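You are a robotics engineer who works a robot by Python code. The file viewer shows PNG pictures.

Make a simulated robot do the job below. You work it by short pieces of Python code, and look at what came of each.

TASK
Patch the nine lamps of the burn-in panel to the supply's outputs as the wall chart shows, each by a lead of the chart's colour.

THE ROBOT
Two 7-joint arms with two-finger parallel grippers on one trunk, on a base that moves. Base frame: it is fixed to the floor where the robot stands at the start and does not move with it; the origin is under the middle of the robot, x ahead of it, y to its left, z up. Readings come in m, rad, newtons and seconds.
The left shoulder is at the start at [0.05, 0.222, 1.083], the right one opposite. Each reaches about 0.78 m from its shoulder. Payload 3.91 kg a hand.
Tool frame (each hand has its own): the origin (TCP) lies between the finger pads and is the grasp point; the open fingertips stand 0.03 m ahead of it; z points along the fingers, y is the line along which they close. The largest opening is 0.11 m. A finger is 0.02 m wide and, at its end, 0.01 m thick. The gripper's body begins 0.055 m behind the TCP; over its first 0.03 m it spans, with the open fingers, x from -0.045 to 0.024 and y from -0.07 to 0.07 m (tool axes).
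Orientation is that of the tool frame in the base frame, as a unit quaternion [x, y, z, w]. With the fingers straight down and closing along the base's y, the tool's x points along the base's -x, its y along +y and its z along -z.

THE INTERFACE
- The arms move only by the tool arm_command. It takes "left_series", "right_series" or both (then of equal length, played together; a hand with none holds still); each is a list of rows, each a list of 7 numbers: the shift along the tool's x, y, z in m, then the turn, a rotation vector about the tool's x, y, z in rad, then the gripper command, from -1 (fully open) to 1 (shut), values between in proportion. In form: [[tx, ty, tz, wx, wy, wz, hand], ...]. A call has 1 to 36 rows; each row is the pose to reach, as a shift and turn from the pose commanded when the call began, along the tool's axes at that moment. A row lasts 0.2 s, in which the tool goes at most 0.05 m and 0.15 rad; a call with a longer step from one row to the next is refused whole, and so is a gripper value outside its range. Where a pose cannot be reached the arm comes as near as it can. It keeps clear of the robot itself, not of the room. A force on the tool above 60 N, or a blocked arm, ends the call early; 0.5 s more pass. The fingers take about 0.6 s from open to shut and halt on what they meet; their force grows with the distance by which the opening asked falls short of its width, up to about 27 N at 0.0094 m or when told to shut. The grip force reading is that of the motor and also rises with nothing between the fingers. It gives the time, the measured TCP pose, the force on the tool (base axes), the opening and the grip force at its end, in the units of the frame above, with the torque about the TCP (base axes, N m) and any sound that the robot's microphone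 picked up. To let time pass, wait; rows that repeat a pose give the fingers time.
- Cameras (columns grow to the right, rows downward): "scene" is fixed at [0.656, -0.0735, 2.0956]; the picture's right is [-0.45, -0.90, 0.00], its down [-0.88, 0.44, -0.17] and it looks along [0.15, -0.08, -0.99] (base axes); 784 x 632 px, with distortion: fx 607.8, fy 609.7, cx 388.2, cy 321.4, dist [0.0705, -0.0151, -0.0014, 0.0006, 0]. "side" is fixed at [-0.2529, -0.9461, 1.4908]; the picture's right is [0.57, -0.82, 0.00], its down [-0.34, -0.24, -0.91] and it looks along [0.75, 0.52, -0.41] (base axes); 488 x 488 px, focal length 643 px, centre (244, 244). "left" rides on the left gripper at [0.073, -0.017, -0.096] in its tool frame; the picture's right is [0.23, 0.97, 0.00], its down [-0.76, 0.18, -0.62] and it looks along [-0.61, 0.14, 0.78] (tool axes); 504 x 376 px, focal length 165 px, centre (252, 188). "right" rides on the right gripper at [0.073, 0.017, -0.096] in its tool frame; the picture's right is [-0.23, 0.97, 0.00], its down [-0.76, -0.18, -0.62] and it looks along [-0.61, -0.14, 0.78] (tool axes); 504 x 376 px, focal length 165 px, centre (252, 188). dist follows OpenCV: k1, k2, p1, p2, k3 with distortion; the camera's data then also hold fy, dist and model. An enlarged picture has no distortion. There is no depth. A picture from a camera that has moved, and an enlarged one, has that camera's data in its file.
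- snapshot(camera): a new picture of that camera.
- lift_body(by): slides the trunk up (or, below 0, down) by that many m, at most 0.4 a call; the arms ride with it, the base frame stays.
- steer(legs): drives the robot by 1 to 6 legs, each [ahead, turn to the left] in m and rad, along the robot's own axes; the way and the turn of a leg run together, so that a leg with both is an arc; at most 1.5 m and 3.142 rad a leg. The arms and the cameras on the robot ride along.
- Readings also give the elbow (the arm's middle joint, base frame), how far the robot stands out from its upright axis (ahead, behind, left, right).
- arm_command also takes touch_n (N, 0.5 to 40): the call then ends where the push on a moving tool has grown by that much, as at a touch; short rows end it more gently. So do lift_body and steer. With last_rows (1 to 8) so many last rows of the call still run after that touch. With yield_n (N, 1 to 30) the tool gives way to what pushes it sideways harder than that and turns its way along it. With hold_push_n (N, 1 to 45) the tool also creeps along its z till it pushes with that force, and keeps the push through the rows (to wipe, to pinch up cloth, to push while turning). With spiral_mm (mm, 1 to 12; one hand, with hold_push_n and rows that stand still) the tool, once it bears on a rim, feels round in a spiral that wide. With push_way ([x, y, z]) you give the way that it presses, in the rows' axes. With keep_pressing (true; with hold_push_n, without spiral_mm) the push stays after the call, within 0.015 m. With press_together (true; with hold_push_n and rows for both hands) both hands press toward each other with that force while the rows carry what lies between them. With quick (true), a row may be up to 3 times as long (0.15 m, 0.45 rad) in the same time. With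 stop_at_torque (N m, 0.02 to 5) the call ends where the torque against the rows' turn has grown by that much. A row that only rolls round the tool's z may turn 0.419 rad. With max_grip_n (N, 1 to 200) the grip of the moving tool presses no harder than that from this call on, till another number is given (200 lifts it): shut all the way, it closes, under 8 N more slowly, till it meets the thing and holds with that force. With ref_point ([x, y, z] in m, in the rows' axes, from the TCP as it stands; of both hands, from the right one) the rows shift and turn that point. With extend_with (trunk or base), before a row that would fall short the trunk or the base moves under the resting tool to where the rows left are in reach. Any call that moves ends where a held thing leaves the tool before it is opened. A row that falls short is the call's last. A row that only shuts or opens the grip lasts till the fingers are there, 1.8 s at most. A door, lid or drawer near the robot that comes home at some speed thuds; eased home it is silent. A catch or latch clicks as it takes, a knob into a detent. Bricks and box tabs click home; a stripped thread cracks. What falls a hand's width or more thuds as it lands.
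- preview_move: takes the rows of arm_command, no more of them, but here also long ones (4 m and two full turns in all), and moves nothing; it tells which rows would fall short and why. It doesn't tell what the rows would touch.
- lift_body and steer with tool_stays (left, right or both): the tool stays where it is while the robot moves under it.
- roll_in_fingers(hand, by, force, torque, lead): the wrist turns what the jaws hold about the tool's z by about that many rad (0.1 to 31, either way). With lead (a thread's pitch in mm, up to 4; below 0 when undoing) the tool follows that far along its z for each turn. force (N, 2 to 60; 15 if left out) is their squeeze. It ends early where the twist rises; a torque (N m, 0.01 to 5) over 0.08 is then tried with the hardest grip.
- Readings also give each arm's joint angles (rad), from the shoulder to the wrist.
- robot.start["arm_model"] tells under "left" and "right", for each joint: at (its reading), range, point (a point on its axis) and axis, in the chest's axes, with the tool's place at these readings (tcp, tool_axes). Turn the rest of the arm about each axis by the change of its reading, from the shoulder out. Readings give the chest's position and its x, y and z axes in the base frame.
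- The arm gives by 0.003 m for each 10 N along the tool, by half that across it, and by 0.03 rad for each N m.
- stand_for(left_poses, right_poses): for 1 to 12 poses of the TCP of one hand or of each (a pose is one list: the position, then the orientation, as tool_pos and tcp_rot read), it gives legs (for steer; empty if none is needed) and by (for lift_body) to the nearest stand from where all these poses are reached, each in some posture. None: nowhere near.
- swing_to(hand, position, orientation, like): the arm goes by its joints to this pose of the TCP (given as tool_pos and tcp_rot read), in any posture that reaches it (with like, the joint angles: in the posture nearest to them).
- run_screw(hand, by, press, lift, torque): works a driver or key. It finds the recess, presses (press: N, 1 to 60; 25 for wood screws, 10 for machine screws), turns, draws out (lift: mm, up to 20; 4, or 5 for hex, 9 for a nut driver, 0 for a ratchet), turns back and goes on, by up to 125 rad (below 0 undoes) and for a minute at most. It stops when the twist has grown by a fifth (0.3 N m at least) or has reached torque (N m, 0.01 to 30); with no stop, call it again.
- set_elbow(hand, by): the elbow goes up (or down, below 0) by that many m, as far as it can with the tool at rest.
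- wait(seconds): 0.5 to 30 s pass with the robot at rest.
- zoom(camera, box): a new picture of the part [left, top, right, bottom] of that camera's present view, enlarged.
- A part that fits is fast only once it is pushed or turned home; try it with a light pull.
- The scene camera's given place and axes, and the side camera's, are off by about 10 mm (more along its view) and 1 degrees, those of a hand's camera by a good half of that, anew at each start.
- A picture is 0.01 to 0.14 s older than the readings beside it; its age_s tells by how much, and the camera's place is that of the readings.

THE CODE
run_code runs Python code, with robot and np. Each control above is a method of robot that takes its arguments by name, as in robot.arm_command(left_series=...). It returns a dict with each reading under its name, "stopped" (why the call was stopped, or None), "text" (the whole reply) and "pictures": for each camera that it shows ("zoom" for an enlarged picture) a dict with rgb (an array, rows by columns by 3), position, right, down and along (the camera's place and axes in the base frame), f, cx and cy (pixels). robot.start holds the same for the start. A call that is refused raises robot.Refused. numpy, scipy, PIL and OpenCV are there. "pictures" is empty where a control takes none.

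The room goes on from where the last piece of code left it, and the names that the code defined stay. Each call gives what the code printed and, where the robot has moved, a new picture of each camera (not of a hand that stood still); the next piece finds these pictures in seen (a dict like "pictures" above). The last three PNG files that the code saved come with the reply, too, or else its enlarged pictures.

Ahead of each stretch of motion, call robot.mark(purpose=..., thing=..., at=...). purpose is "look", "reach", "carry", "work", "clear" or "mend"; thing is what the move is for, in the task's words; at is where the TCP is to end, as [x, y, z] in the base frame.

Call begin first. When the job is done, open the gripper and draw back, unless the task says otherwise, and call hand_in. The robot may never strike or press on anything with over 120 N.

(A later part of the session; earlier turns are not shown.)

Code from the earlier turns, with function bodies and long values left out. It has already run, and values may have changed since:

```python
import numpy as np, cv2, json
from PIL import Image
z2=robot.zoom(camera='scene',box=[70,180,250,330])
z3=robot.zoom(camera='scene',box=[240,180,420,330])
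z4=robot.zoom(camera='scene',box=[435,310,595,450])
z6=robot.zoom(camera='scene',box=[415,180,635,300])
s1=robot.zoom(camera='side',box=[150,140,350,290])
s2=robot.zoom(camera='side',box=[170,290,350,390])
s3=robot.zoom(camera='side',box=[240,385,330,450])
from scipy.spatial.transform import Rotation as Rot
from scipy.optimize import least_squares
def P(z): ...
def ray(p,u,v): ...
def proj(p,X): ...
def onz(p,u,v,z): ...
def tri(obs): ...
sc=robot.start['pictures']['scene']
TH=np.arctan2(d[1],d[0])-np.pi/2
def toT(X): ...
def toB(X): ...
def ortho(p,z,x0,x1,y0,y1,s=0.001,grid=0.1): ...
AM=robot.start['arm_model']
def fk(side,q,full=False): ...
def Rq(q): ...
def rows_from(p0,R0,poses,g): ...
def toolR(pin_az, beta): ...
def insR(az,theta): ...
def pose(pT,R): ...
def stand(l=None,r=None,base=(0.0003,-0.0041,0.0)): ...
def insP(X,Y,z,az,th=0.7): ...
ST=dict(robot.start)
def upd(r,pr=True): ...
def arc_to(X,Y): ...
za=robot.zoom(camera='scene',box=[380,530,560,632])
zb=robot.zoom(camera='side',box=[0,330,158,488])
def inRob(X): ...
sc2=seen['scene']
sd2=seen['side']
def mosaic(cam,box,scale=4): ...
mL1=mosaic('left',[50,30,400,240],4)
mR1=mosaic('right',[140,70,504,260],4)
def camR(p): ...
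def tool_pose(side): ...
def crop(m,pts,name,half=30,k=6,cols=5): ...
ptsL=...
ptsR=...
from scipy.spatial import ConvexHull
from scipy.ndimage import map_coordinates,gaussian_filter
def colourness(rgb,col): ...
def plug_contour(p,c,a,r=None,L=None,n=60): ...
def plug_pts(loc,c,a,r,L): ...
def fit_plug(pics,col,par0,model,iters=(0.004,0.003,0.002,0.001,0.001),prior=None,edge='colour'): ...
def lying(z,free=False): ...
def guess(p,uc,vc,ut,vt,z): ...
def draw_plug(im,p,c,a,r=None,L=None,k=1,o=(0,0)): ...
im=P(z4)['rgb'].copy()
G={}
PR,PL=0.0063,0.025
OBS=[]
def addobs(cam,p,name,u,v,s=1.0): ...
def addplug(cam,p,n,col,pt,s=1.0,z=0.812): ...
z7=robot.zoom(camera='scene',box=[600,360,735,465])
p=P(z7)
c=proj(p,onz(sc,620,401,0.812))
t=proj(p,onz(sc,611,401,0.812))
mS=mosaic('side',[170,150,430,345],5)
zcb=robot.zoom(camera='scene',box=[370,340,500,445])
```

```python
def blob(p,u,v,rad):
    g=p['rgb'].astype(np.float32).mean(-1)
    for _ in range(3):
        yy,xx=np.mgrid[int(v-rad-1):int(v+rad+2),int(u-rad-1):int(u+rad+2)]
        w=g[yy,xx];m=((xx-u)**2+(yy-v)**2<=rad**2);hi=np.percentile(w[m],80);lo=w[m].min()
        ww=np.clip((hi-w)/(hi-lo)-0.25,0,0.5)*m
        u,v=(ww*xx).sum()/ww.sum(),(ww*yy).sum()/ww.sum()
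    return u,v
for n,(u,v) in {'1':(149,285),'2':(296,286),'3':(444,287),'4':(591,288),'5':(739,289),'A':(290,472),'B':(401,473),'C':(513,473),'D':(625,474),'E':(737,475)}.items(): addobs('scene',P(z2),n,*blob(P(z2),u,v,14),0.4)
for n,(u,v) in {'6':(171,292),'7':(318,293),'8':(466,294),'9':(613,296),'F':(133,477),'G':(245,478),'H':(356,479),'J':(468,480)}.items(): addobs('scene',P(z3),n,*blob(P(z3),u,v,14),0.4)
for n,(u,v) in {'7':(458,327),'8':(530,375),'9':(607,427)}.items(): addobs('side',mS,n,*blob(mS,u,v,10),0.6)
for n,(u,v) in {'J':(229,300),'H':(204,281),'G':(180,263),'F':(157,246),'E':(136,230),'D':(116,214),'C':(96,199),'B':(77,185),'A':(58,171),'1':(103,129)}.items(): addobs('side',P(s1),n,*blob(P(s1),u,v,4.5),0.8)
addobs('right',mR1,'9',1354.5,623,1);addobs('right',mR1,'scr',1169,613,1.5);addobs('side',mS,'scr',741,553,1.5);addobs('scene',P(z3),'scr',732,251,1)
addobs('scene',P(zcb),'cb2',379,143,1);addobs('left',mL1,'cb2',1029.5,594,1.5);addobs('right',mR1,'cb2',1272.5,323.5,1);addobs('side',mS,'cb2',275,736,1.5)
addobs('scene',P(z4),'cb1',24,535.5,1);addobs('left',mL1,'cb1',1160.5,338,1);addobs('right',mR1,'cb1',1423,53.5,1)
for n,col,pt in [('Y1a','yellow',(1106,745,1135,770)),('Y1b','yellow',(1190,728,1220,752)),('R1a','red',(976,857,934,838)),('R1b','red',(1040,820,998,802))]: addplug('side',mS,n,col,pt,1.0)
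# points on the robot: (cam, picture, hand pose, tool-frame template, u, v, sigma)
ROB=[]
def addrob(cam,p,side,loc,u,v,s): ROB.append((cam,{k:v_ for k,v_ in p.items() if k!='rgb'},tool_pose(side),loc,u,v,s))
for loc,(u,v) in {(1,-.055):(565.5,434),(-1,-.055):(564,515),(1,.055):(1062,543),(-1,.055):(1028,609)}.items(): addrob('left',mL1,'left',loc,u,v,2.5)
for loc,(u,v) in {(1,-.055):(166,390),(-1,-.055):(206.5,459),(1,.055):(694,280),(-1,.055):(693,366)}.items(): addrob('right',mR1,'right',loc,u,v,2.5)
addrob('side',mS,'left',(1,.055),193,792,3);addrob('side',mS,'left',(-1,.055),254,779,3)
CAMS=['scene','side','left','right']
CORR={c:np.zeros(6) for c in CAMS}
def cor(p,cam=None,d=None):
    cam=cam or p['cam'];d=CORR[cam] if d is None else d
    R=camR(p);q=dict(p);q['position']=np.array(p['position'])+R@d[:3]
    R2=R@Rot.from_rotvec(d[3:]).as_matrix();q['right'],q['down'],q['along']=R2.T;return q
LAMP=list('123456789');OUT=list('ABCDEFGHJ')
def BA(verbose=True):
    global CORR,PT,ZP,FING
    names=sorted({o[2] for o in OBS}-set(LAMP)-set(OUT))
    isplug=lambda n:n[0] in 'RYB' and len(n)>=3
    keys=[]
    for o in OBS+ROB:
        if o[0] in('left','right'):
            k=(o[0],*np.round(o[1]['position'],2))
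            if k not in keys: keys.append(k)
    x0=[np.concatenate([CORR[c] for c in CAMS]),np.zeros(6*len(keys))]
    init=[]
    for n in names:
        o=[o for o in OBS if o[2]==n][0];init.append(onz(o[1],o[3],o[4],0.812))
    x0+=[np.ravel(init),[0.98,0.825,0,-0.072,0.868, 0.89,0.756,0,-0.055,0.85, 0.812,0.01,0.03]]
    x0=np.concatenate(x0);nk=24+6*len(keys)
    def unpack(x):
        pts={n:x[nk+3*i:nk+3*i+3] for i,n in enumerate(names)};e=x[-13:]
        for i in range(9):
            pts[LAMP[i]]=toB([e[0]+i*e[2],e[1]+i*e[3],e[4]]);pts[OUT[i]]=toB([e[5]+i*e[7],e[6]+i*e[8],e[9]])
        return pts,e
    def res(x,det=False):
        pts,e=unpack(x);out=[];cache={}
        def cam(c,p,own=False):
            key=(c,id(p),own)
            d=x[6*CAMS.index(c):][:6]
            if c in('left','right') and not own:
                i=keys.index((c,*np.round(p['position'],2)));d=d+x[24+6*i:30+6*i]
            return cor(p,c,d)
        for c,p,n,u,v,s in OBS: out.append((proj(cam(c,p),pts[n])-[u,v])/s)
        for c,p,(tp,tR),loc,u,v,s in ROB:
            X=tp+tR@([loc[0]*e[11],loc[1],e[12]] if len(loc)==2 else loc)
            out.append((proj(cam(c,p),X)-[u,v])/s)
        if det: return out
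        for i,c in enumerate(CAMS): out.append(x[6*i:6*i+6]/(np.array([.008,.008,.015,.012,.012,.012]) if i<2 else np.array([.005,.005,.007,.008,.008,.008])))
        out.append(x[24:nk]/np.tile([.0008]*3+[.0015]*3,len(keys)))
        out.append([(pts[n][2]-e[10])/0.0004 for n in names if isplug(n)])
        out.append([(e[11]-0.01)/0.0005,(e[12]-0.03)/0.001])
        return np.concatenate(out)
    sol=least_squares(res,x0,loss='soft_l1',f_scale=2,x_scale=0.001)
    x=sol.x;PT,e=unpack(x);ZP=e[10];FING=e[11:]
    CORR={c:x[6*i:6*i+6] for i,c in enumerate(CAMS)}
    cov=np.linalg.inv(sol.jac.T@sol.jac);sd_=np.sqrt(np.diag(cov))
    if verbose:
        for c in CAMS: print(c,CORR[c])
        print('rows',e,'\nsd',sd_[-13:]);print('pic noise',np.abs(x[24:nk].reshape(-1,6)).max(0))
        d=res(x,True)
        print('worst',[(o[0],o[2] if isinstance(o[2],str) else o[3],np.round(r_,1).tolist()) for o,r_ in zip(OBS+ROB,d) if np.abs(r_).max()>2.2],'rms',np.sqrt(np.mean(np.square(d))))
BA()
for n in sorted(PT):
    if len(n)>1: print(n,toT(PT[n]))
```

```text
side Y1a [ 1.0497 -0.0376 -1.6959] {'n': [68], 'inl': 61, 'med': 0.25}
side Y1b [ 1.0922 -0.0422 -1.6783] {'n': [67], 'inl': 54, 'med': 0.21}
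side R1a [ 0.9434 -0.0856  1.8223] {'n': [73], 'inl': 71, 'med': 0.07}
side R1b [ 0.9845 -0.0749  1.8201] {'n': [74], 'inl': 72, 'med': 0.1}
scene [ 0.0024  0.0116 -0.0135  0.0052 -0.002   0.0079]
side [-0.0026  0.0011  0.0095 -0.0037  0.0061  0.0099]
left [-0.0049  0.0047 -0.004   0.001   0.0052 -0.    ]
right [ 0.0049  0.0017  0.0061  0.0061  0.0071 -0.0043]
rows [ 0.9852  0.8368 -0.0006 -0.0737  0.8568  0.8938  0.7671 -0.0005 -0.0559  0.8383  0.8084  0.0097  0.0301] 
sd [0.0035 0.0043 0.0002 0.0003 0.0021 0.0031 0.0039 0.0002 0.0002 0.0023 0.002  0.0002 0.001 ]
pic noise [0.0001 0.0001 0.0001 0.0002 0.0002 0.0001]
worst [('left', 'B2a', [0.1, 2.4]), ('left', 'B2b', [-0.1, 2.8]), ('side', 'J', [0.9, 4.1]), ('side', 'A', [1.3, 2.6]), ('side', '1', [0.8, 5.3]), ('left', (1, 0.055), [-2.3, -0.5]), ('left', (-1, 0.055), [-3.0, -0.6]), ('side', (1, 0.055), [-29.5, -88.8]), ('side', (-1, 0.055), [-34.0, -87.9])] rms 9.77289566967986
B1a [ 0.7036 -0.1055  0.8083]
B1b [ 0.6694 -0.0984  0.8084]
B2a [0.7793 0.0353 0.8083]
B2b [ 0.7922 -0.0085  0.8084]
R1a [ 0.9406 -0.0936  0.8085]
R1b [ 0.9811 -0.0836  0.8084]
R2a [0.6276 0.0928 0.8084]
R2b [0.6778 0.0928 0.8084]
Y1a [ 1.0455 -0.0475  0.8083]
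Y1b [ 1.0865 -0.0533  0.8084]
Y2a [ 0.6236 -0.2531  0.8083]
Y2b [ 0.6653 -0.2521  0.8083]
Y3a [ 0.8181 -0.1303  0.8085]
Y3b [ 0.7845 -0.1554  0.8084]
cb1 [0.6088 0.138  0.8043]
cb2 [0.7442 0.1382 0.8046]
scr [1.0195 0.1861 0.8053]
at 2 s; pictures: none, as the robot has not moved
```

```python
ROB=ROB[:-2]
addrob('side',mS,'right',(1,.055),193,792,3);addrob('side',mS,'right',(-1,.055),254,779,3)
BA()
pts={o[2]:(o[3],o[4]) for o in OBS if o[0]=='side' and o[2] in list('1ABCDEFGHJ')}
crop(P(s1),pts,'a.png',12,8)
for n in sorted(PT):
    if len(n)>1: print(n,toT(PT[n]))
```

```text
scene [ 0.0012  0.0029 -0.0135  0.0016 -0.0007  0.0127]
side [-0.0051  0.005   0.0107 -0.0027  0.0108  0.0107]
left [-0.0047  0.0035 -0.0018 -0.0048  0.0006  0.0018]
right [ 0.0059  0.0014  0.0063  0.0046  0.0006 -0.0027]
rows [ 0.9932  0.8372 -0.001  -0.0739  0.8532  0.9012  0.768  -0.0007 -0.0561  0.8345  0.8052  0.0096  0.03  ] 
sd [0.0032 0.004  0.0002 0.0003 0.0018 0.0029 0.0037 0.0001 0.0002 0.002  0.0016 0.0002 0.001 ]
pic noise [0.0001 0.0001 0.0001 0.0002 0.     0.0001]
worst [('side', 'J', [0.8, 4.2]), ('side', 'A', [1.1, 2.6]), ('side', '1', [0.7, 5.3])] rms 0.7403417871175425
B1a [ 0.7061 -0.1066  0.8051]
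B1b [ 0.6719 -0.0993  0.8052]
B2a [0.7827 0.0345 0.805 ]
B2b [ 0.7955 -0.0096  0.8051]
R1a [ 0.9437 -0.0955  0.8052]
R1b [ 0.9843 -0.0856  0.8052]
R2a [0.6307 0.0928 0.8051]
R2b [0.6811 0.0926 0.8051]
Y1a [ 1.049  -0.0497  0.805 ]
Y1b [ 1.09   -0.0557  0.8052]
Y2a [ 0.6251 -0.2543  0.8052]
Y2b [ 0.6669 -0.2535  0.8052]
Y3a [ 0.8208 -0.1319  0.8053]
Y3b [ 0.787  -0.157   0.8052]
cb1 [0.612  0.1383 0.8008]
cb2 [0.7481 0.1378 0.8011]
scr [1.0243 0.1845 0.8017]
at 2 s; pictures: a.png
```

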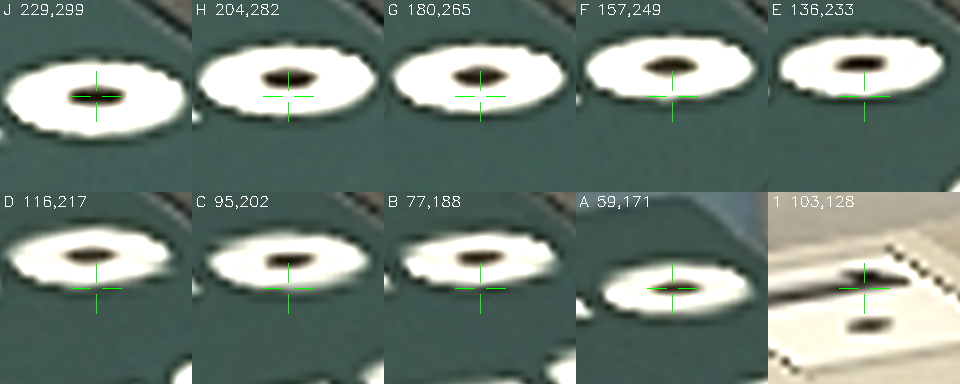

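```python
OBS=[o for o in OBS if not(o[0]=='side' and o[2] in list('1ABCDEFGHJ'))]
for n,(u,v) in {'J':(229,299),'H':(204,279.7),'G':(180,262.5),'F':(157,245.3),'E':(136,229),'D':(115.3,213),'C':(95.3,198.5),'B':(77,184.2),'A':(59,171),'1':(103.6,132.6)}.items():
    b=blob(P(s1),u,v,2.2);addobs('side',P(s1),n,*b,0.6)
BA()
for n in sorted(PT): print(n,toT(PT[n]))
# fast FK / IK
LIM={s:np.array(AM[s]['range']) for s in AM}
def rodr(a,t):
    K=np.array([[0,-a[2],a[1]],[a[2],0,-a[0]],[-a[1],a[0],0]]);return np.eye(3)+np.sin(t)*K+(1-np.cos(t))*K@K
Z0={}
for s in AM:
    pos,Rt,pts,axs=fk(s,np.zeros(7),True);Z0[s]=(pos,Rt,pts,axs);print(s,axs.round(2).tolist(),pts.round(3).tolist(),Rt.round(2).tolist())
```

```text
scene [ 0.0013  0.0018 -0.0127  0.0006 -0.0006  0.0128]
side [-0.0048  0.0057  0.0115 -0.0021  0.0105  0.0111]
left [-0.0046  0.0036 -0.0019 -0.0047  0.0004  0.0018]
right [ 0.0058  0.0014  0.0063  0.0046  0.001  -0.0025]
rows [ 0.9928  0.8362 -0.001  -0.0738  0.8537  0.9001  0.7655 -0.0008 -0.0558  0.8389  0.8055  0.0096  0.03  ] 
sd [0.0032 0.0037 0.0002 0.0003 0.0016 0.0028 0.0034 0.0001 0.0002 0.0017 0.0016 0.0002 0.001 ]
pic noise [0.0001 0.0001 0.0001 0.0002 0.     0.0001]
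worst [] rms 0.4157187162817516
1 [0.9928 0.8362 0.8537]
2 [0.9918 0.7624 0.8537]
3 [0.9909 0.6886 0.8537]
4 [0.9899 0.6147 0.8537]
5 [0.9889 0.5409 0.8537]
6 [0.9879 0.4671 0.8537]
7 [0.9869 0.3933 0.8537]
8 [0.9859 0.3195 0.8537]
9 [0.9849 0.2457 0.8537]
A [0.9001 0.7655 0.8389]
B [0.8994 0.7096 0.8389]
B1a [ 0.7059 -0.1066  0.8054]
B1b [ 0.6717 -0.0993  0.8055]
B2a [0.7825 0.0344 0.8054]
B2b [ 0.7953 -0.0096  0.8055]
C [0.8986 0.6538 0.8389]
D [0.8978 0.598  0.8389]
E [0.8971 0.5421 0.8389]
F [0.8963 0.4863 0.8389]
G [0.8956 0.4304 0.8389]
H [0.8948 0.3746 0.8389]
J [0.8941 0.3188 0.8389]
R1a [ 0.9433 -0.0955  0.8055]
R1b [ 0.9839 -0.0856  0.8055]
R2a [0.6306 0.0927 0.8054]
R2b [0.681  0.0925 0.8055]
Y1a [ 1.0485 -0.0497  0.8054]
Y1b [ 1.0895 -0.0557  0.8055]
Y2a [ 0.625  -0.2543  0.8055]
Y2b [ 0.6668 -0.2535  0.8055]
Y3a [ 0.8205 -0.1319  0.8056]
Y3b [ 0.7867 -0.1569  0.8055]
cb1 [0.6119 0.1381 0.8011]
cb2 [0.7479 0.1377 0.8015]
scr [1.0238 0.1843 0.8022]
left [[0.0, -1.0, 0.0], [1.0, 0.0, 0.0], [0.0, -0.0, 1.0], [0.0, -1.0, -0.0], [-0.0, 0.0, 1.0], [0.0, -1.0, -0.0], [-0.0, -0.0, 1.0]] [[0.05, 0.158, 0.0], [0.05, 0.222, 0.0], [0.05, 0.222, -0.089], [0.07, 0.222, -0.298], [0.05, 0.222, -0.39], [0.05, 0.222, -0.586], [0.05, 0.222, -0.641]] [[-1.0, 0.0, 0.0], [0.0, 1.0, 0.0], [-0.0, 0.0, -1.0]]
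right [[0.0, -1.0, 0.0], [-1.0, 0.0, 0.0], [-0.0, 0.0, -1.0], [-0.0, -1.0, -0.0], [-0.0, 0.0, -1.0], [0.0, -1.0, -0.0], [-0.0, 0.0, -1.0]] [[0.05, -0.158, 0.0], [0.05, -0.222, 0.0], [0.05, -0.222, -0.089], [0.07, -0.222, -0.298], [0.05, -0.222, -0.39], [0.05, -0.222, -0.586], [0.05, -0.222, -0.641]] [[-1.0, -0.0, -0.0], [-0.0, 1.0, 0.0], [0.0, 0.0, -1.0]]
at 2 s; pictures: none, as the robot has not moved
```

```python
U1=np.array([0.02,0,-0.2976]);U2=np.array([-0.02,0,-0.2888]);LH=0.19
RZ=np.diag([-1.,1,-1])
_q4=np.linspace(0.135,2.513,400);_d=np.array([np.linalg.norm(U1+rodr([0,-1,0],q)@U2) for q in _q4])
PSI=np.linspace(-np.pi,np.pi,72,endpoint=False)
def wrap(a): return (a+np.pi)%(2*np.pi)-np.pi
import warnings;warnings.filterwarnings('ignore')
def ik_all(side,p,R,base,cz=1.083):
    """p,R in base frame; base=(X,Y,heading) in bench frame. returns joints, elbow (bench frame), margin"""
    sg=1 if side=='left' else -1
    Rb=Rot.from_euler('z',TH+base[2]).as_matrix();c=toB([base[0],base[1],cz])
    pc=Rb.T@(p-c);Rc=Rb.T@R;sh=np.array([0.05,sg*0.2222,0]);W=pc-LH*Rc[:,2]-sh;d=np.linalg.norm(W)
    if d>_d[0] or d<_d[-1]: return None,d
    q4=np.interp(d,_d[::-1],_q4[::-1]);R4=rodr([0,-1,0],q4);w0=U1+R4@U2
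    ax=np.cross(w0,W);Ra=Rot.from_rotvec(ax/np.linalg.norm(ax)*np.arccos(np.clip(w0@W/np.linalg.norm(w0)/d,-1,1)))
    Rs=Rot.from_rotvec(np.outer(PSI,W/d))*Ra
    e=Rs.as_euler('YXZ');el=Rs.apply(U1)+sh
    w=((Rs*Rot.from_matrix(R4)).inv()*Rot.from_matrix(Rc@RZ)).as_euler('ZYZ')
    Q=[];E=[]
    for e_ in (e,np.c_[e[:,0]+np.pi,np.pi-e[:,1],e[:,2]+np.pi]):
        for w_ in (w,np.c_[w[:,0]+np.pi,-w[:,1],w[:,2]+np.pi]):
            Q.append(wrap(np.c_[-e_[:,0],sg*e_[:,1],sg*e_[:,2],np.full(len(e),q4),sg*w_[:,0],-w_[:,1],sg*w_[:,2]]));E.append(el)
    Q=np.vstack(Q);E=np.vstack(E)
    mg=np.minimum(Q-LIM[side][:,0],LIM[side][:,1]-Q);mg[:,3]=LIM[side][3,1]-Q[:,3];mg=mg.min(1)
    ET=toT(E@Rb.T+c)
    ok=(mg>0)&(ET[:,2]>0.92)&(ET[:,1]<0.89)&((sg*E[:,1]>0.2)|(E[:,0]>0.2))
    if not ok.any(): return None,d
    return (Q[ok],ET[ok],mg[ok]),d
# check
b=ST['robot x, y, heading'];bT=(*toT([b[0],b[1],0])[:2],b[2]-TH)
for s in ('left','right'):
    o,d=ik_all(s,*tool_pose(s),bT);q=np.array(ST[s+'_joint angles']);print(s,np.abs(o[0]-q).max(1).min())
ZT=0.799
def pick_pose(c,az,beta,zs=ZT,clear=0.001,front=0.003):
    """TCP for a plug lying with body centre c (bench frame xy) and pin toward az"""
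    R=toolR(az,beta);pdir=toB([np.cos(az),np.sin(az),0])
    c2=toB([c[0],c[1],0])+pdir*(PL/2-front)          # foremost finger corner, in plan
    tcp=c2-(0.03*np.sin(beta)+0.01*np.cos(beta))*pdir
    tcp[2]=zs+clear+0.03*np.cos(beta)+0.01*np.sin(beta)
    return tcp,R
def inhand(beta,clear=0.001,front=0.003):
    tcp,R=pick_pose([0,0],0,beta,0,clear,front)
    return R.T@(toB([PL/2,0,PR])-tcp),R.T@toB([1,0,0])   # plug's front face centre and axis in tool frame
def ins_pose(n,az,beta,h=0):
    f,a=inhand(beta);R=insR(az,np.pi/2-beta);return PT[n]+[0,0,h]-R@f,R
BE=np.radians(50)
print(inhand(BE))
def best(side,poses,base,cz=1.083):
    bb=(-1,9,None)
    for k,(p,R) in poses:
        o,d=ik_all(side,p,R,base,cz)
        m=-1 if o is None else min(o[2].max(),0.5)
        if (m>0.1,-d)>(bb[0]>0.1,-bb[1]): bb=(round(float(m),2),round(float(d),3),k)
    return bb
AZ0=dict(R1a=1.817,R1b=1.817,R2a=1.47,R2b=1.44,Y1a=-1.70,Y1b=-1.69,Y2a=1.59,Y2b=1.59,Y3a=-0.92,Y3b=-0.93,B1a=-1.85,B1b=-1.85,B2a=0.2,B2b=0.2)
def report(side,base,cz=1.083):
    print(side,base[:2],round(np.degrees(base[2])))
    print('  ',{n:best(side,[(0,pick_pose(toT(PT[n]),a,BE))],base,cz)[:2] for n,a in AZ0.items() if n[-1]=='a'})
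    print('  ',{n:best(side,[(a,ins_pose(n,np.radians(a),BE)) for a in range(-30,91,15)],base,cz) for n in '2345679ABGHJ'})
for base in [(0.40,0.03,0),(0.40,0.03,-0.3),(0.38,0.04,-0.55),(0.36,0.03,-0.8)]: report('left',base)
for base in [(0.40,0.03,0),(0.40,0.03,0.4)]: report('right',base)
```

```text
left 0.02058929961683509
right 0.017918605820439845
(array([ 0.0043, -0.    ,  0.0387]), array([ 0.6428, -0.    ,  0.766 ]))
left (0.4, 0.03) 0
   {'R1a': (-1.0, 0.749), 'R2a': (0.12, 0.387), 'Y1a': (-1.0, 0.649), 'Y2a': (-1.0, 0.708), 'Y3a': (0.5, 0.393), 'B1a': (0.5, 0.386), 'B2a': (0.3, 0.331)}
   {'2': (-1.0, 0.603, 45), '3': (0.5, 0.555, 45), '4': (0.5, 0.51, 30), '5': (0.5, 0.47, 30), '6': (0.5, 0.44, 15), '7': (0.5, 0.415, 15), '9': (0.5, 0.395, 0), 'A': (0.5, 0.543, 45), 'B': (0.5, 0.502, 45), 'G': (0.49, 0.344, 15), 'H': (0.4, 0.324, 15), 'J': (0.36, 0.314, 15)}
left (0.4, 0.03) -17
   {'R1a': (-1.0, 0.688), 'R2a': (0.3, 0.343), 'Y1a': (0.5, 0.583), 'Y2a': (-1.0, 0.671), 'Y3a': (0.45, 0.336), 'B1a': (0.4, 0.324), 'B2a': (0.24, 0.284)}
   {'2': (0.5, 0.576, 45), '3': (0.5, 0.522, 45), '4': (0.5, 0.474, 45), '5': (0.5, 0.429, 30), '6': (0.5, 0.391, 30), '7': (0.5, 0.362, 15), '9': (0.44, 0.332, 0), 'A': (0.5, 0.524, 60), 'B': (0.5, 0.48, 45), 'G': (0.29, 0.297, 30), 'H': (0.21, 0.274, 15), 'J': (0.14, 0.256, 15)}
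left (0.38, 0.04) -32
   {'R1a': (-1.0, 0.653), 'R2a': (0.37, 0.315), 'Y1a': (0.5, 0.555), 'Y2a': (-1.0, 0.643), 'Y3a': (0.32, 0.304), 'B1a': (0.28, 0.293), 'B2a': (0.13, 0.256)}
   {'2': (0.5, 0.579, 45), '3': (0.5, 0.522, 45), '4': (0.5, 0.47, 45), '5': (0.5, 0.423, 30), '6': (0.5, 0.381, 30), '7': (0.5, 0.348, 30), '9': (0.34, 0.31, 0), 'A': (0.5, 0.529, 60), 'B': (0.5, 0.483, 60), 'G': (0.26, 0.287, 30), 'H': (0.15, 0.261, 30), 'J': (0.11, 0.25, 0)}
left (0.36, 0.03) -46
   {'R1a': (-1.0, 0.605), 'R2a': (0.17, 0.265), 'Y1a': (0.5, 0.534), 'Y2a': (-1.0, 0.589), 'Y3a': (0.15, 0.26), 'B1a': (0.14, 0.257), 'B2a': (-1.0, 0.21)}
   {'2': (-1.0, 0.613, 60), '3': (0.5, 0.554, 45), '4': (0.5, 0.497, 45), '5': (0.5, 0.445, 45), '6': (0.5, 0.399, 30), '7': (0.5, 0.357, 30), '9': (0.32, 0.302, 15), 'A': (0.5, 0.567, 60), 'B': (0.5, 0.519, 60), 'G': (0.33, 0.307, 45), 'H': (0.2, 0.273, 30), 'J': (0.11, 0.25, 15)}
right (0.4, 0.03) 0
   {'R1a': (0.5, 0.554), 'R2a': (0.09, 0.243), 'Y1a': (-1.0, 0.704), 'Y2a': (0.38, 0.318), 'Y3a': (0.3, 0.358), 'B1a': (0.28, 0.411), 'B2a': (0.27, 0.291)}
   {'2': (-1.0, 0.955, 60), '3': (-1.0, 0.891, 60), '4': (-1.0, 0.829, 60), '5': (-1.0, 0.769, 60), '6': (-1.0, 0.71, 45), '7': (-1.0, 0.653, 45), '9': (0.16, 0.551, 45), 'A': (-1.0, 0.917, 60), 'B': (-1.0, 0.867, 60), 'G': (-1.0, 0.626, 60), 'H': (-1.0, 0.582, 45), 'J': (0.01, 0.538, 45)}
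right (0.4, 0.03) 23
   {'R1a': (0.5, 0.481), 'R2a': (-1.0, 0.177), 'Y1a': (-1.0, 0.616), 'Y2a': (0.35, 0.312), 'Y3a': (0.16, 0.278), 'B1a': (0.28, 0.33), 'B2a': (0.02, 0.224)}
   {'2': (-1.0, 0.884, 60), '3': (-1.0, 0.818, 60), '4': (-1.0, 0.753, 60), '5': (-1.0, 0.691, 60), '6': (-1.0, 0.63, 60), '7': (0.2, 0.572, 45), '9': (0.5, 0.464, 45), 'A': (-1.0, 0.851, 75), 'B': (-1.0, 0.8, 75), 'G': (0.22, 0.549, 60), 'H': (0.46, 0.503, 60), 'J': (0.5, 0.459, 60)}
at 2 s; pictures: none, as the robot has not moved
```

```python
cr=cor(mR1)
for uv in [(660,47),(680,43),(660,75)]: print('leg foot',toT(onz(cr,*uv,0)))
cs=cor(sd2,'side');csc=cor(sc2,'scene')
print('leg in side view',[toT(onz(cs,u,470,z)) for u in (212,232) for z in (0.4,0.45,0.5)])
print('knee',inRob(tri([(cor(P(za),'scene'),618,60),(cor(P(zb),'side'),258,472)])[0]))
for uv in [(398,494),(431,494),(487,496),(521,496)]: print(uv,[inRob(onz(csc,*uv,z)) for z in (0.55,0.6)])
for n,(u,v) in dict(edge=(600,457),cbtipR=(352,576),cbR=(386,525),cbR2=(354,541),flapR=(391,461),flapR2=(355,466)).items(): print(n,toT(onz(cor(sc,'scene'),u,v,0.801)))
print(toT(onz(cor(sc,'scene'),500,191,0.8)))
```

```text
leg foot [ 0.6496 -0.0052  0.    ]
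leg foot [0.6518 0.0236 0.    ]
leg foot [ 0.686  -0.0072  0.    ]
leg in side view [array([0.6741, 0.0749, 0.4   ]), array([0.6523, 0.0275, 0.45  ]), array([ 0.6305, -0.0198,  0.5   ]), array([0.7141, 0.0526, 0.4   ]), array([0.6905, 0.0063, 0.45  ]), array([ 0.6668, -0.04  ,  0.5   ])]
knee [ 0.1591 -0.119   0.6263]
(398, 494) [array([0.2097, 0.1606, 0.55  ]), array([0.2149, 0.1614, 0.6   ])]
(431, 494) [array([0.2112, 0.0792, 0.55  ]), array([0.2164, 0.0826, 0.6   ])]
(487, 496) [array([ 0.2094, -0.0584,  0.55  ]), array([ 0.2146, -0.0506,  0.6   ])]
(521, 496) [array([ 0.2114, -0.1415,  0.55  ]), array([ 0.2165, -0.1311,  0.6   ])]
edge [ 0.5525 -0.2055  0.801 ]
cbtipR [0.3206 0.3083 0.801 ]
cbR [0.4172 0.2394 0.801 ]
cbR2 [0.3867 0.3048 0.801 ]
flapR [0.544  0.2285 0.801 ]
flapR2 [0.5342 0.3038 0.801 ]
[ 1.1356 -0.0196  0.8   ]
at 2 s; pictures: none, as the robot has not moved
```

```python
leg=arc_to(0.385,0.028);print(leg)
robot.mark(purpose='reach',thing='yellow lead at the back of the bench',at=[0.60,-0.51,1.0])
r=upd(robot.steer(legs=[leg]));print(r['text'])
```

```text
[0.1494055542414023, -0.3236137788949014]
t 7.7 stopped stopped in leg 1: the robot was blocked (the scanner: something stands in the base's way); the commanded pose is now the measured one baseT [0.3512 0.0348] -15.3 chest z 1.0842
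t: 7.7
left_tool_pos: [0.5891, -0.431, 1.0003]
left_tcp_rot: [0.361, 0.933, 0.001, 0.0]
left_ft_force: [0.7, -0.5, 0.4]
left_torque: [-0.01, -0.02, -0.02]
left_grip_width: 0.1098
left_gripper_force: 0.1
left_joint angles: [1.628, 0.052, -1.285, 1.491, 1.607, -1.864, 1.45]
left_elbow: [0.7311, -0.1935, 1.1066]
right_tool_pos: [0.3173, -0.5896, 1.063]
right_tcp_rot: [0.36, 0.933, 0.001, 0.0]
right_ft_force: [-0.4, -0.5, -0.3]
right_torque: [0.01, -0.02, 0.01]
right_grip_width: 0.1101
right_gripper_force: 0.1
right_joint angles: [-0.072, 1.855, 0.532, 2.072, -1.089, 1.812, -2.494]
right_elbow: [0.0436, -0.5476, 1.1752]
trunk travel left (down, up): [-0.325, 0.157]
robot x, y, heading: [0.3288, -0.1282, -0.737]
stands out: [0.445, 0.293, 0.293, 0.575]
chest position: [0.3284, -0.1241, 1.0842]
chest axes: [[0.7406, -0.6719, 0.0], [0.6719, 0.7406, 0.0], [0.0, 0.0, 1.0]]
stops so far: 1
stopped in leg 1: the robot was blocked (the scanner: something stands in the base's way); the commanded pose is now the measured one
at 8 s; pictures: scene, right, left, side
```

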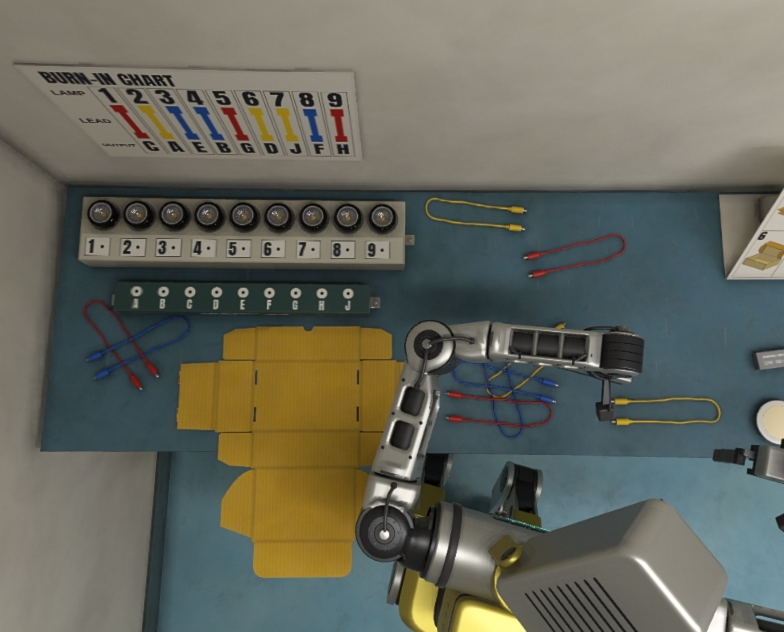

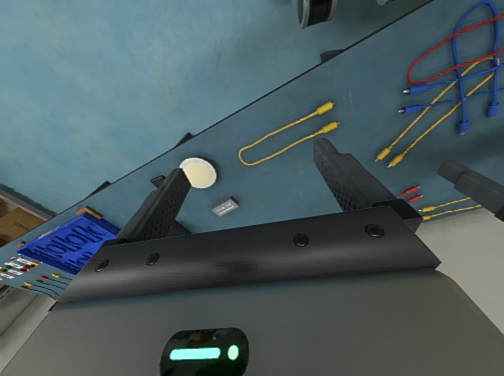

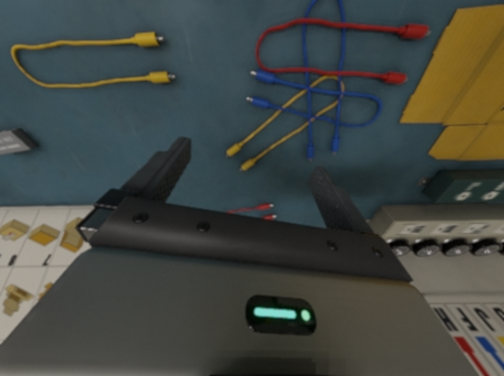

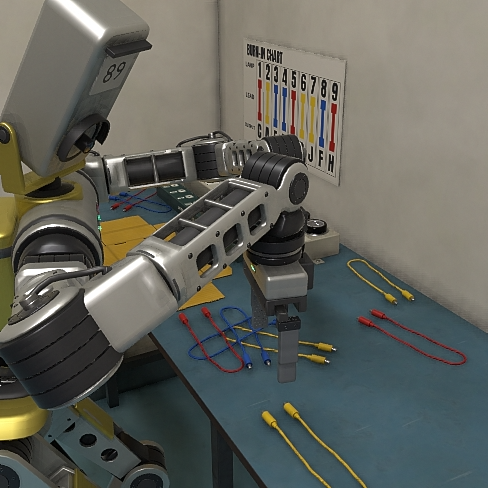

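```python
def baseT():
    b=ST['robot x, y, heading'];return (*map(float,toT([b[0],b[1],0])[:2]),b[2]-TH)
za=robot.zoom(camera='scene',box=[330,490,510,632]); 
zb=robot.zoom(camera='side',box=[0,340,148,488]); 
mL2=mosaic('left',[120,0,504,220],4)
mR2=mosaic('right',[220,0,504,240],4)
Image.fromarray(np.hstack([P(za)['rgb'],cv2.resize(P(zb)['rgb'],(636,636))])).save('a.png')
Image.fromarray(mL2['rgb']).save('b.png')
for h in (-15,-25,-32,-40): report('left',(*baseT()[:2],np.radians(h)))
```

```text
left (0.3511921864406587, 0.0347667683719611) -15
   {'R1a': (-1.0, 0.733), 'R2a': (0.3, 0.371), 'Y1a': (-1.0, 0.639), 'Y2a': (-1.0, 0.691), 'Y3a': (0.5, 0.379), 'B1a': (0.5, 0.372), 'B2a': (0.31, 0.316)}
   {'2': (-1.0, 0.608, 45), '3': (0.5, 0.559, 45), '4': (0.5, 0.513, 30), '5': (0.5, 0.472, 30), '6': (0.5, 0.439, 30), '7': (0.5, 0.412, 15), '9': (0.5, 0.388, 0), 'A': (0.5, 0.551, 45), 'B': (0.5, 0.508, 45), 'G': (0.48, 0.343, 30), 'H': (0.4, 0.322, 15), 'J': (0.34, 0.309, 15)}
left (0.3511921864406587, 0.0347667683719611) -25
   {'R1a': (-1.0, 0.695), 'R2a': (0.34, 0.34), 'Y1a': (-1.0, 0.603), 'Y2a': (-1.0, 0.663), 'Y3a': (0.48, 0.342), 'B1a': (0.45, 0.335), 'B2a': (0.24, 0.284)}
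   {'2': (-1.0, 0.601, 45), '3': (0.5, 0.548, 45), '4': (0.5, 0.5, 45), '5': (0.5, 0.455, 30), '6': (0.5, 0.417, 30), '7': (0.5, 0.388, 15), '9': (0.5, 0.356, 0), 'A': (0.5, 0.548, 60), 'B': (0.5, 0.503, 45), 'G': (0.4, 0.322, 30), 'H': (0.31, 0.3, 15), 'J': (0.23, 0.281, 15)}
left (0.3511921864406587, 0.0347667683719611) -32
   {'R1a': (-1.0, 0.668), 'R2a': (0.34, 0.317), 'Y1a': (0.5, 0.58), 'Y2a': (-1.0, 0.642), 'Y3a': (0.37, 0.317), 'B1a': (0.35, 0.311), 'B2a': (0.15, 0.261)}
   {'2': (-1.0, 0.601, 45), '3': (0.5, 0.546, 45), '4': (0.5, 0.495, 45), '5': (0.5, 0.449, 30), '6': (0.5, 0.407, 30), '7': (0.5, 0.376, 15), '9': (0.46, 0.337, 0), 'A': (0.5, 0.55, 60), 'B': (0.5, 0.505, 45), 'G': (0.36, 0.313, 30), 'H': (0.26, 0.288, 30), 'J': (0.18, 0.267, 15)}
left (0.3511921864406587, 0.0347667683719611) -40
   {'R1a': (-1.0, 0.637), 'R2a': (0.27, 0.291), 'Y1a': (0.5, 0.557), 'Y2a': (-1.0, 0.615), 'Y3a': (0.26, 0.289), 'B1a': (0.24, 0.284), 'B2a': (0.06, 0.235)}
   {'2': (-1.0, 0.607, 45), '3': (0.5, 0.549, 45), '4': (0.5, 0.495, 45), '5': (0.5, 0.447, 45), '6': (0.5, 0.402, 30), '7': (0.5, 0.366, 30), '9': (0.39, 0.32, 15), 'A': (0.5, 0.558, 60), 'B': (0.5, 0.511, 60), 'G': (0.34, 0.31, 30), 'H': (0.22, 0.279, 30), 'J': (0.14, 0.257, 15)}
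at 8 s; pictures: a.png, b.png
```

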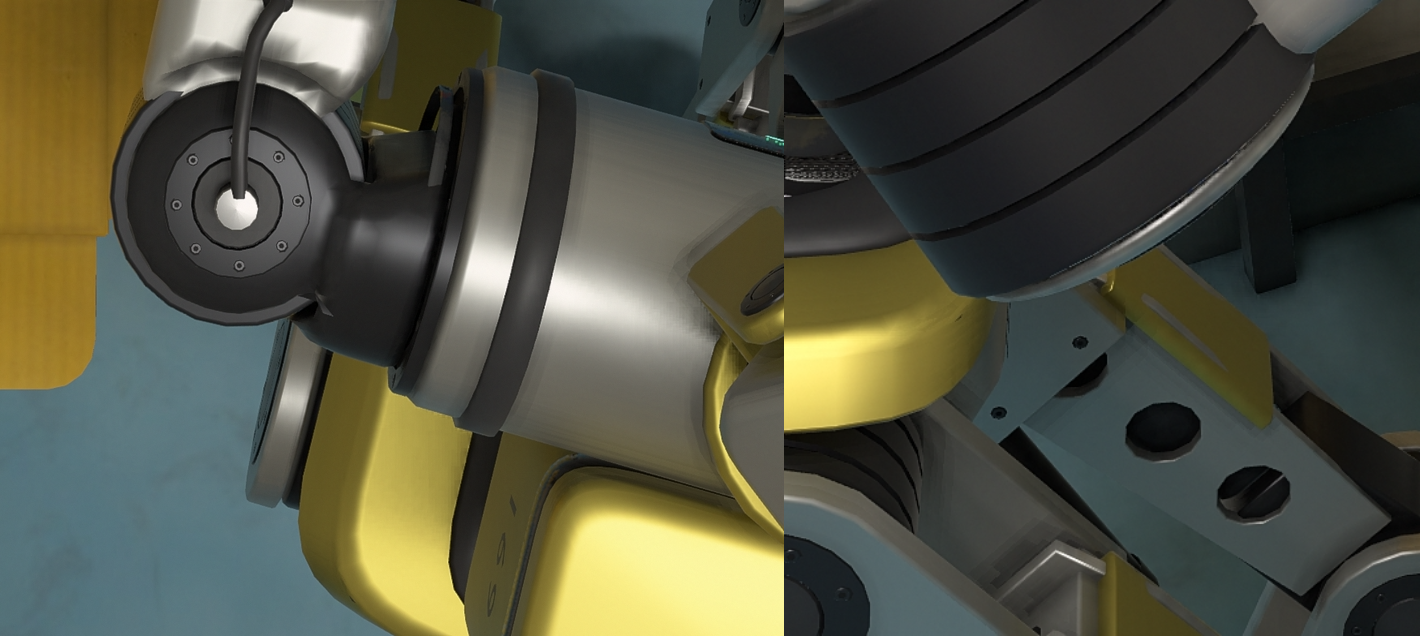

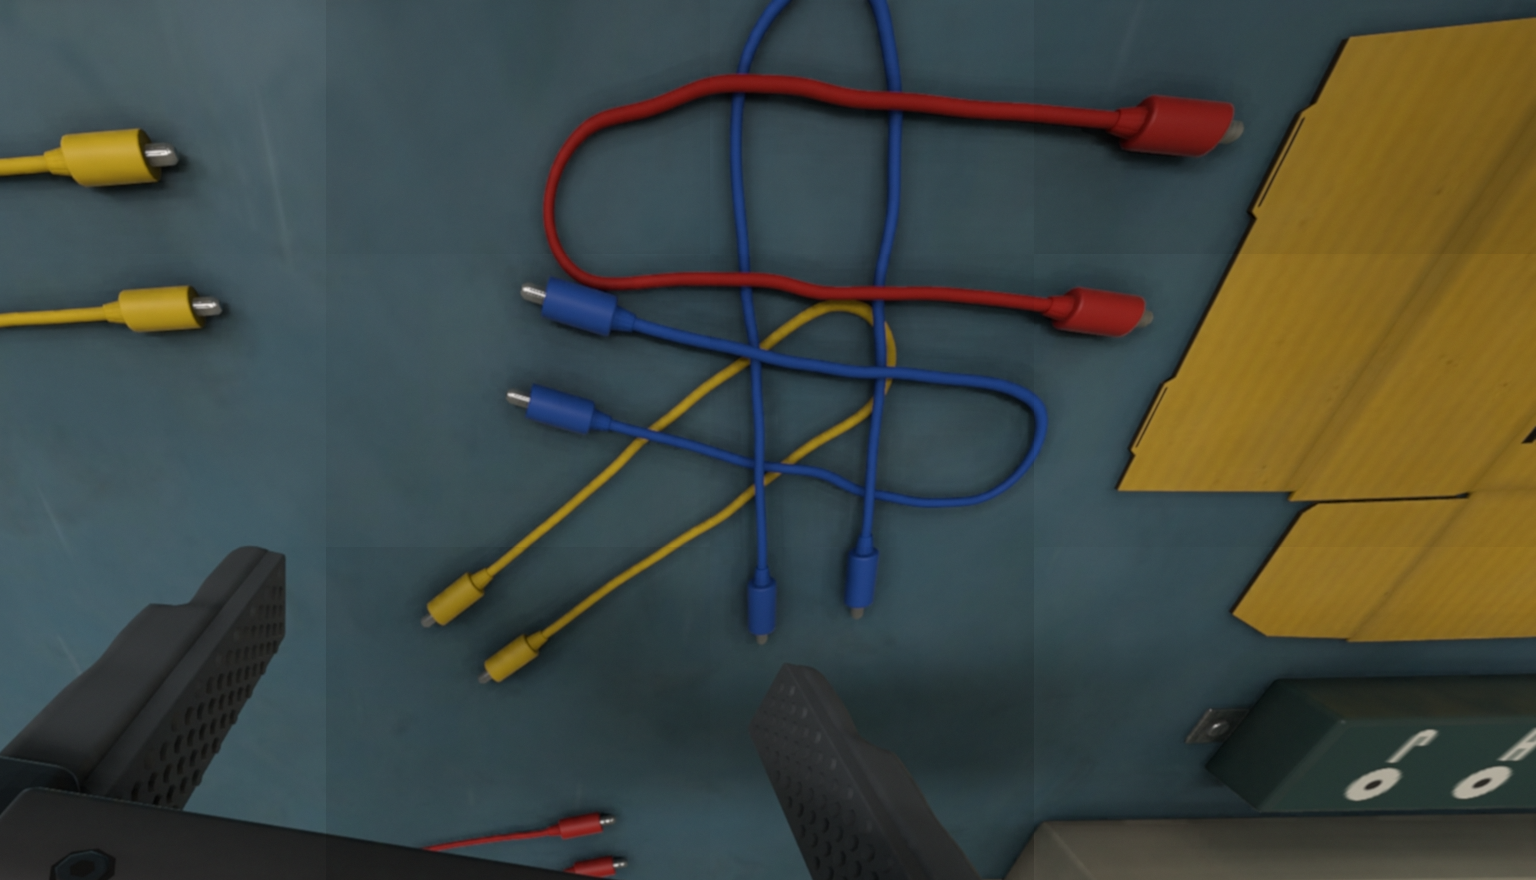

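```python
print('hip',[inRob(onz(cor(P(za),'scene'),u,v,0.78)) for u,v in [(283,320),(247,495),(262,400)]], inRob(onz(cor(P(za),'scene'),303,550,0.86)))
def auto_addplug(cam,p,n,col,s=1.0):
    cp=cor(p,cam);m=lying(ZP);x,info=fit_plug([cp],col,[*toT(PT[n])[:2],AZ0[n]],m)
    print(cam,n,x[:2]-toT(PT[n])[:2],round(x[2],2),info)
    if info['inl']>30: addobs(cam,p,n,*proj(cp,m(x)[0]),s)
COL={'R':'red','Y':'yellow','B':'blue'}
for n in ['Y2a','Y2b','R2a','R2b','B1a','B1b','B2a','B2b','Y3a','Y3b','R1a']: auto_addplug('left',mL2,n,COL[n[0]])
for n in ['Y2a','Y2b','B1a','B1b','B2a','B2b','Y3a','Y3b']: auto_addplug('right',mR2,n,COL[n[0]])
for n in 'JH':
    u,v=proj(cor(mL2),PT[n]);b=blob(mL2,u,v,10);print(n,u,v,b);addobs('left',mL2,n,*b,1.0)
addobs('left',mL2,'cb1',1349,37.5,1.5);addobs('left',mL2,'cb2',1119,490,1.5)
BA()
bs=baseT()
for X,Y in [(0.6,0.55),(0.6,0.45),(0.6,0.35),(0.66,0.45),(0.66,0.35),(0.66,0.25),(0.72,0.35),(0.72,0.25),(0.72,0.15)]:
    print((X,Y),{a:best('left',[(0,pick_pose([X,Y],np.radians(a),BE))],bs)[0] for a in (-90,-110,-130,-150,180,150)})
```

```text
hip [array([-0.0554,  0.1783,  0.78  ]), array([-0.1351,  0.1745,  0.78  ]), array([-0.0926,  0.1786,  0.78  ])] [-0.1303  0.1499  0.86  ]
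left Y2a [-0.0004 -0.0018] 1.59 {'n': [45], 'inl': 38, 'med': 0.12}
left Y2b [-0.0002 -0.0019] 1.59 {'n': [49], 'inl': 39, 'med': 0.18}
left R2a [-0.0001  0.001 ] 1.46 {'n': [70], 'inl': 65, 'med': 0.11}
left R2b [0.0001 0.0011] 1.42 {'n': [71], 'inl': 63, 'med': 0.13}
left B1a [ 0.0003 -0.001 ] -1.86 {'n': [71], 'inl': 65, 'med': 0.1}
left B1b [-0.0002 -0.0012] -1.84 {'n': [69], 'inl': 48, 'med': 0.21}
left B2a [ 0.0012 -0.0001] 0.17 {'n': [72], 'inl': 70, 'med': 0.11}
left B2b [ 0.0011 -0.0004] 0.18 {'n': [73], 'inl': 65, 'med': 0.14}
left Y3a [ 0.0016 -0.0015] -0.96 {'n': [54], 'inl': 35, 'med': 0.15}
left Y3b [ 0.0004 -0.0022] -0.93 {'n': [62], 'inl': 40, 'med': 0.22}
left R1a [ 0.0011 -0.001 ] 1.8 {'n': [73], 'inl': 64, 'med': 0.15}
right Y2a [ 0.0026 -0.0019] 1.58 {'n': [72], 'inl': 44, 'med': 0.28}
right Y2b [ 0.0027 -0.002 ] 1.59 {'n': [72], 'inl': 60, 'med': 0.23}
right B1a [ 0.0027 -0.0026] -1.86 {'n': [69], 'inl': 67, 'med': 0.11}
right B1b [ 0.003  -0.0017] -1.87 {'n': [68], 'inl': 62, 'med': 0.1}
right B2a [ 0.0031 -0.0017] 0.15 {'n': [70], 'inl': 64, 'med': 0.19}
right B2b [ 0.003  -0.0013] 0.12 {'n': [67], 'inl': 51, 'med': 0.19}
right Y3a [ 0.0034 -0.0028] -0.94 {'n': [69], 'inl': 60, 'med': 0.24}
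right Y3b [ 0.0032 -0.003 ] -0.92 {'n': [69], 'inl': 38, 'med': 0.32}
J 1370.9799290985745 780.8347919925865 (np.float64(1372.6973847502977), np.float64(784.5206538040377))
H 1478.786480852877 778.7778392862941 (np.float64(1481.3424469931806), np.float64(782.7075369270756))
scene [ 0.0012  0.0029 -0.0139  0.0022 -0.0002  0.0136]
side [-0.0053  0.0052  0.0096 -0.0023  0.0115  0.0113]
left [-0.0037  0.0027 -0.0013 -0.0074 -0.0019  0.0007]
right [ 0.0062  0.0003  0.0056  0.0042  0.0004 -0.0024]
rows [ 0.9944  0.8363 -0.001  -0.0739  0.8538  0.9015  0.7656 -0.0008 -0.0559  0.8389  0.8055  0.0096  0.03  ] 
sd [0.0025 0.0029 0.0002 0.0002 0.0014 0.0023 0.0026 0.0001 0.0002 0.0014 0.0014 0.0002 0.001 ]
pic noise [0.0005 0.0009 0.0007 0.001  0.0006 0.0005]
worst [] rms 0.4420140372466432
(0.6, 0.55) {-90: 0.39, -110: 0.25, -130: 0.33, -150: 0.43, 180: 0.5, 150: 0.5}
(0.6, 0.45) {-90: 0.5, -110: 0.5, -130: 0.44, -150: 0.49, 180: 0.5, 150: 0.47}
(0.6, 0.35) {-90: 0.47, -110: 0.5, -130: 0.5, -150: 0.5, 180: 0.48, 150: 0.26}
(0.66, 0.45) {-90: 0.5, -110: 0.5, -130: 0.36, -150: 0.39, 180: 0.49, 150: 0.36}
(0.66, 0.35) {-90: 0.5, -110: 0.5, -130: 0.5, -150: 0.49, 180: 0.27, 150: 0.19}
(0.66, 0.25) {-90: 0.31, -110: 0.46, -130: 0.5, -150: 0.5, 180: 0.34, 150: 0.27}
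(0.72, 0.35) {-90: 0.5, -110: 0.5, -130: 0.41, -150: 0.32, 180: 0.34, 150: 0.18}
(0.72, 0.25) {-90: 0.49, -110: 0.5, -130: 0.5, -150: 0.45, 180: 0.29, 150: 0.22}
(0.72, 0.15) {-90: 0.33, -110: 0.5, -130: 0.5, -150: 0.5, 180: 0.38, 150: 0.28}
at 8 s; pictures: none, as the robot has not moved
```

```python
CMD={s:tool_pose(s) for s in('left','right')}
GRIP={'left':-1.0,'right':-1.0}
def gw(w): return 1-2*w/0.11
def path(start,g0,wps,smooth=2.0):
    """wps: (p,R,grip,speed 0..1). Returns eased, corner-rounded rows as poses"""
    dt=0.05;Ps=[start[0]];Qs=[Rot.from_matrix(start[1]).as_quat()];Gs=[g0];p,R,g=start[0],Rot.from_matrix(start[1]),g0
    for p2,R2,g2,sp in wps:
        R2=Rot.from_matrix(R2);rv=(R.inv()*R2).as_rotvec();g2=g if g2 is None else g2;p2=np.array(p2,float)
        n=max(1,int(np.ceil(max(np.linalg.norm(p2-p)/(0.047*sp),np.linalg.norm(rv)/(0.142*min(1,2*sp)))/dt)))
        for i in range(1,n+1):
            t=i/n;q=(R*Rot.from_rotvec(rv*t)).as_quat()
            Ps.append(p+(p2-p)*t);Qs.append(q*np.sign(q@Qs[-1]));Gs.append(g+(g2-g)*t)
        p,R,g=p2,R2,g2
    A=np.c_[np.array(Ps),np.array(Qs),Gs];k=max(1,int(smooth/dt))
    A=np.vstack([np.repeat(A[:1],k-1,0),A,np.repeat(A[-1:],k-1,0)])
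    A=np.stack([np.convolve(A[:,j],np.ones(k)/k,'valid') for j in range(8)],1)
    n=max(1,int(np.ceil((len(A)-1)*dt)));idx=np.linspace(0,len(A)-1,n+1)[1:]
    B=np.stack([np.interp(idx,np.arange(len(A)),A[:,j]) for j in range(8)],1)
    return [(b[:3],Rot.from_quat(b[3:7]).as_matrix()) for b in B],np.clip(B[:,7],-1,1)
def preview(side,wps,start=None):
    poses,g=path(CMD[side],GRIP[side],wps)
    st=int(np.ceil(len(poses)/36));sel=list(range(len(poses)-1,-1,-st))[::-1]
    r=robot.preview_move(**{side+'_series':rows_from(*CMD[side],[poses[i] for i in sel],g[sel])})
    print(len(poses),'rows; step',st,':',r['text'][:600]);return r
def report_hand(side,r):
    p,R=tool_pose(side);cp,cR=CMD[side]
    print(side,'t',ST['t'],'stop:',r.get('stopped'),'| tcpT',toT(p),'err mm',np.round(toT(p-cp)*1000,1),'rot err',np.round(toT(Rot.from_matrix(R@cR.T).as_rotvec()),3),'F',np.round(toT(ST[side+'_ft_force']),1),'w',ST[side+'_grip_width'],'gf',ST[side+'_gripper_force'],'\n  q',ST[side+'_joint angles'],'elbowT',toT(ST[side+'_elbow']),'chest',ST['chest position'][2])
    ex=[l for l in r['text'].split('\n') if l.split(':')[0] not in robot.start and not l.startswith('stops so far')]
    if ex: print('  ',ex)
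def send(side,poses,g,**kw):
    r=robot.arm_command(**{side+'_series':rows_from(*CMD[side],poses,g)},**kw);upd(r,False)
    if r.get('stopped') or any(k in kw for k in('hold_push_n','yield_n')): CMD[side]=tool_pose(side)
    else: CMD[side]=(np.array(poses[-1][0]),poses[-1][1])
    GRIP[side]=float(g[-1] if np.ndim(g) else g);report_hand(side,r);return r
def go(side,wps,smooth=2.0,**kw):
    poses,g=path(CMD[side],GRIP[side],wps,smooth)
    for i in range(0,len(poses),36):
        r=send(side,poses[i:i+36],g[i:i+36],**kw)
        if r.get('stopped'): break
    return r
UP=np.array([0,0,1.])
def mark(purpose,thing,p): robot.mark(purpose=purpose,thing=thing,at=[round(float(v),4) for v in p])
for n in ('R2a','R2b'):
  for be in (50,45,40):
    be=np.radians(be);p,R=pick_pose(toT(PT[n]),AZ0[n],be);pre=p-0.02*R[:,2]+0.03*UP
    print(n,be);preview('left',[(pre,R,gw(0.036),1),(p,R,None,0.3)])
```

```text
R2a 0.8726646259971648
17 rows; step 1 : every row is in reach
R2a 0.7853981633974483
17 rows; step 1 : every row is in reach
R2a 0.6981317007977318
17 rows; step 1 : every row is in reach
R2b 0.8726646259971648
17 rows; step 1 : every row is in reach
R2b 0.7853981633974483
17 rows; step 1 : every row is in reach
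R2b 0.6981317007977318
17 rows; step 1 : every row is in reach
at 8 s; pictures: scene, side
```

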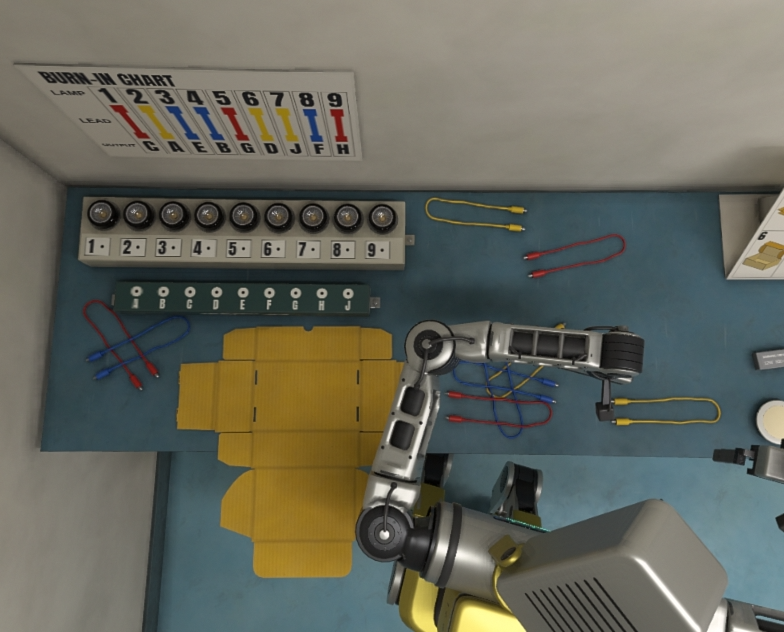

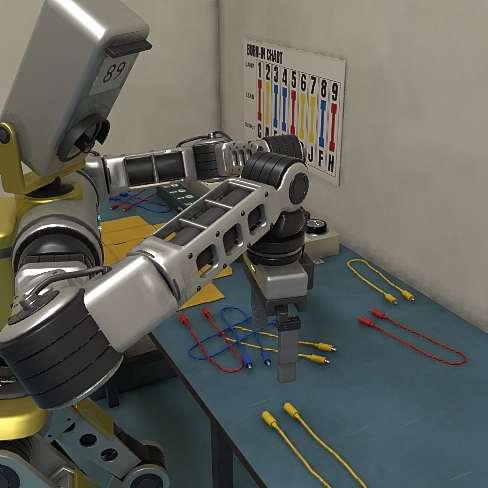

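```python
p,R=pick_pose(toT(PT['R2b']),AZ0['R2b'],BE);pre=p-0.012*R[:,2]+0.022*UP
mark('reach','red lead, first plug',pre)
go('left',[(pre+0.04*UP-0.02*R[:,2],R,gw(0.036),1),(pre,R,None,0.6)])
mL=mosaic('left',[170,60,340,200],6);Image.fromarray(mL['rgb']).save('a.png')
cp=cor(mL);x,info=fit_plug([cp],'red',[*toT(PT['R2b'])[:2],AZ0['R2b']],lying(ZP));print(x,info,toT(PT['R2b']))
```

```text
left t 11.3 stop: None | tcpT [0.6767 0.0618 0.8559] err mm [-1.  -1.5 -0.8] rot err [0.001 0.002 0.   ] F [-0.4 -0.   0.4] w 0.0359 gf 0.1 
  q [1.871, -0.059, -2.218, 1.801, 1.967, -1.728, 0.194] elbowT [0.7229 0.13   1.1595] chest 1.0842
   ["left joints allow a turn about the tool's z of: [3.142, -2.443]"]
[0.6771 0.0933 1.4305] {'n': [73], 'inl': 70, 'med': 0.15} [0.6815 0.0922 0.8056]
at 11 s; pictures: scene, left, side, a.png
```

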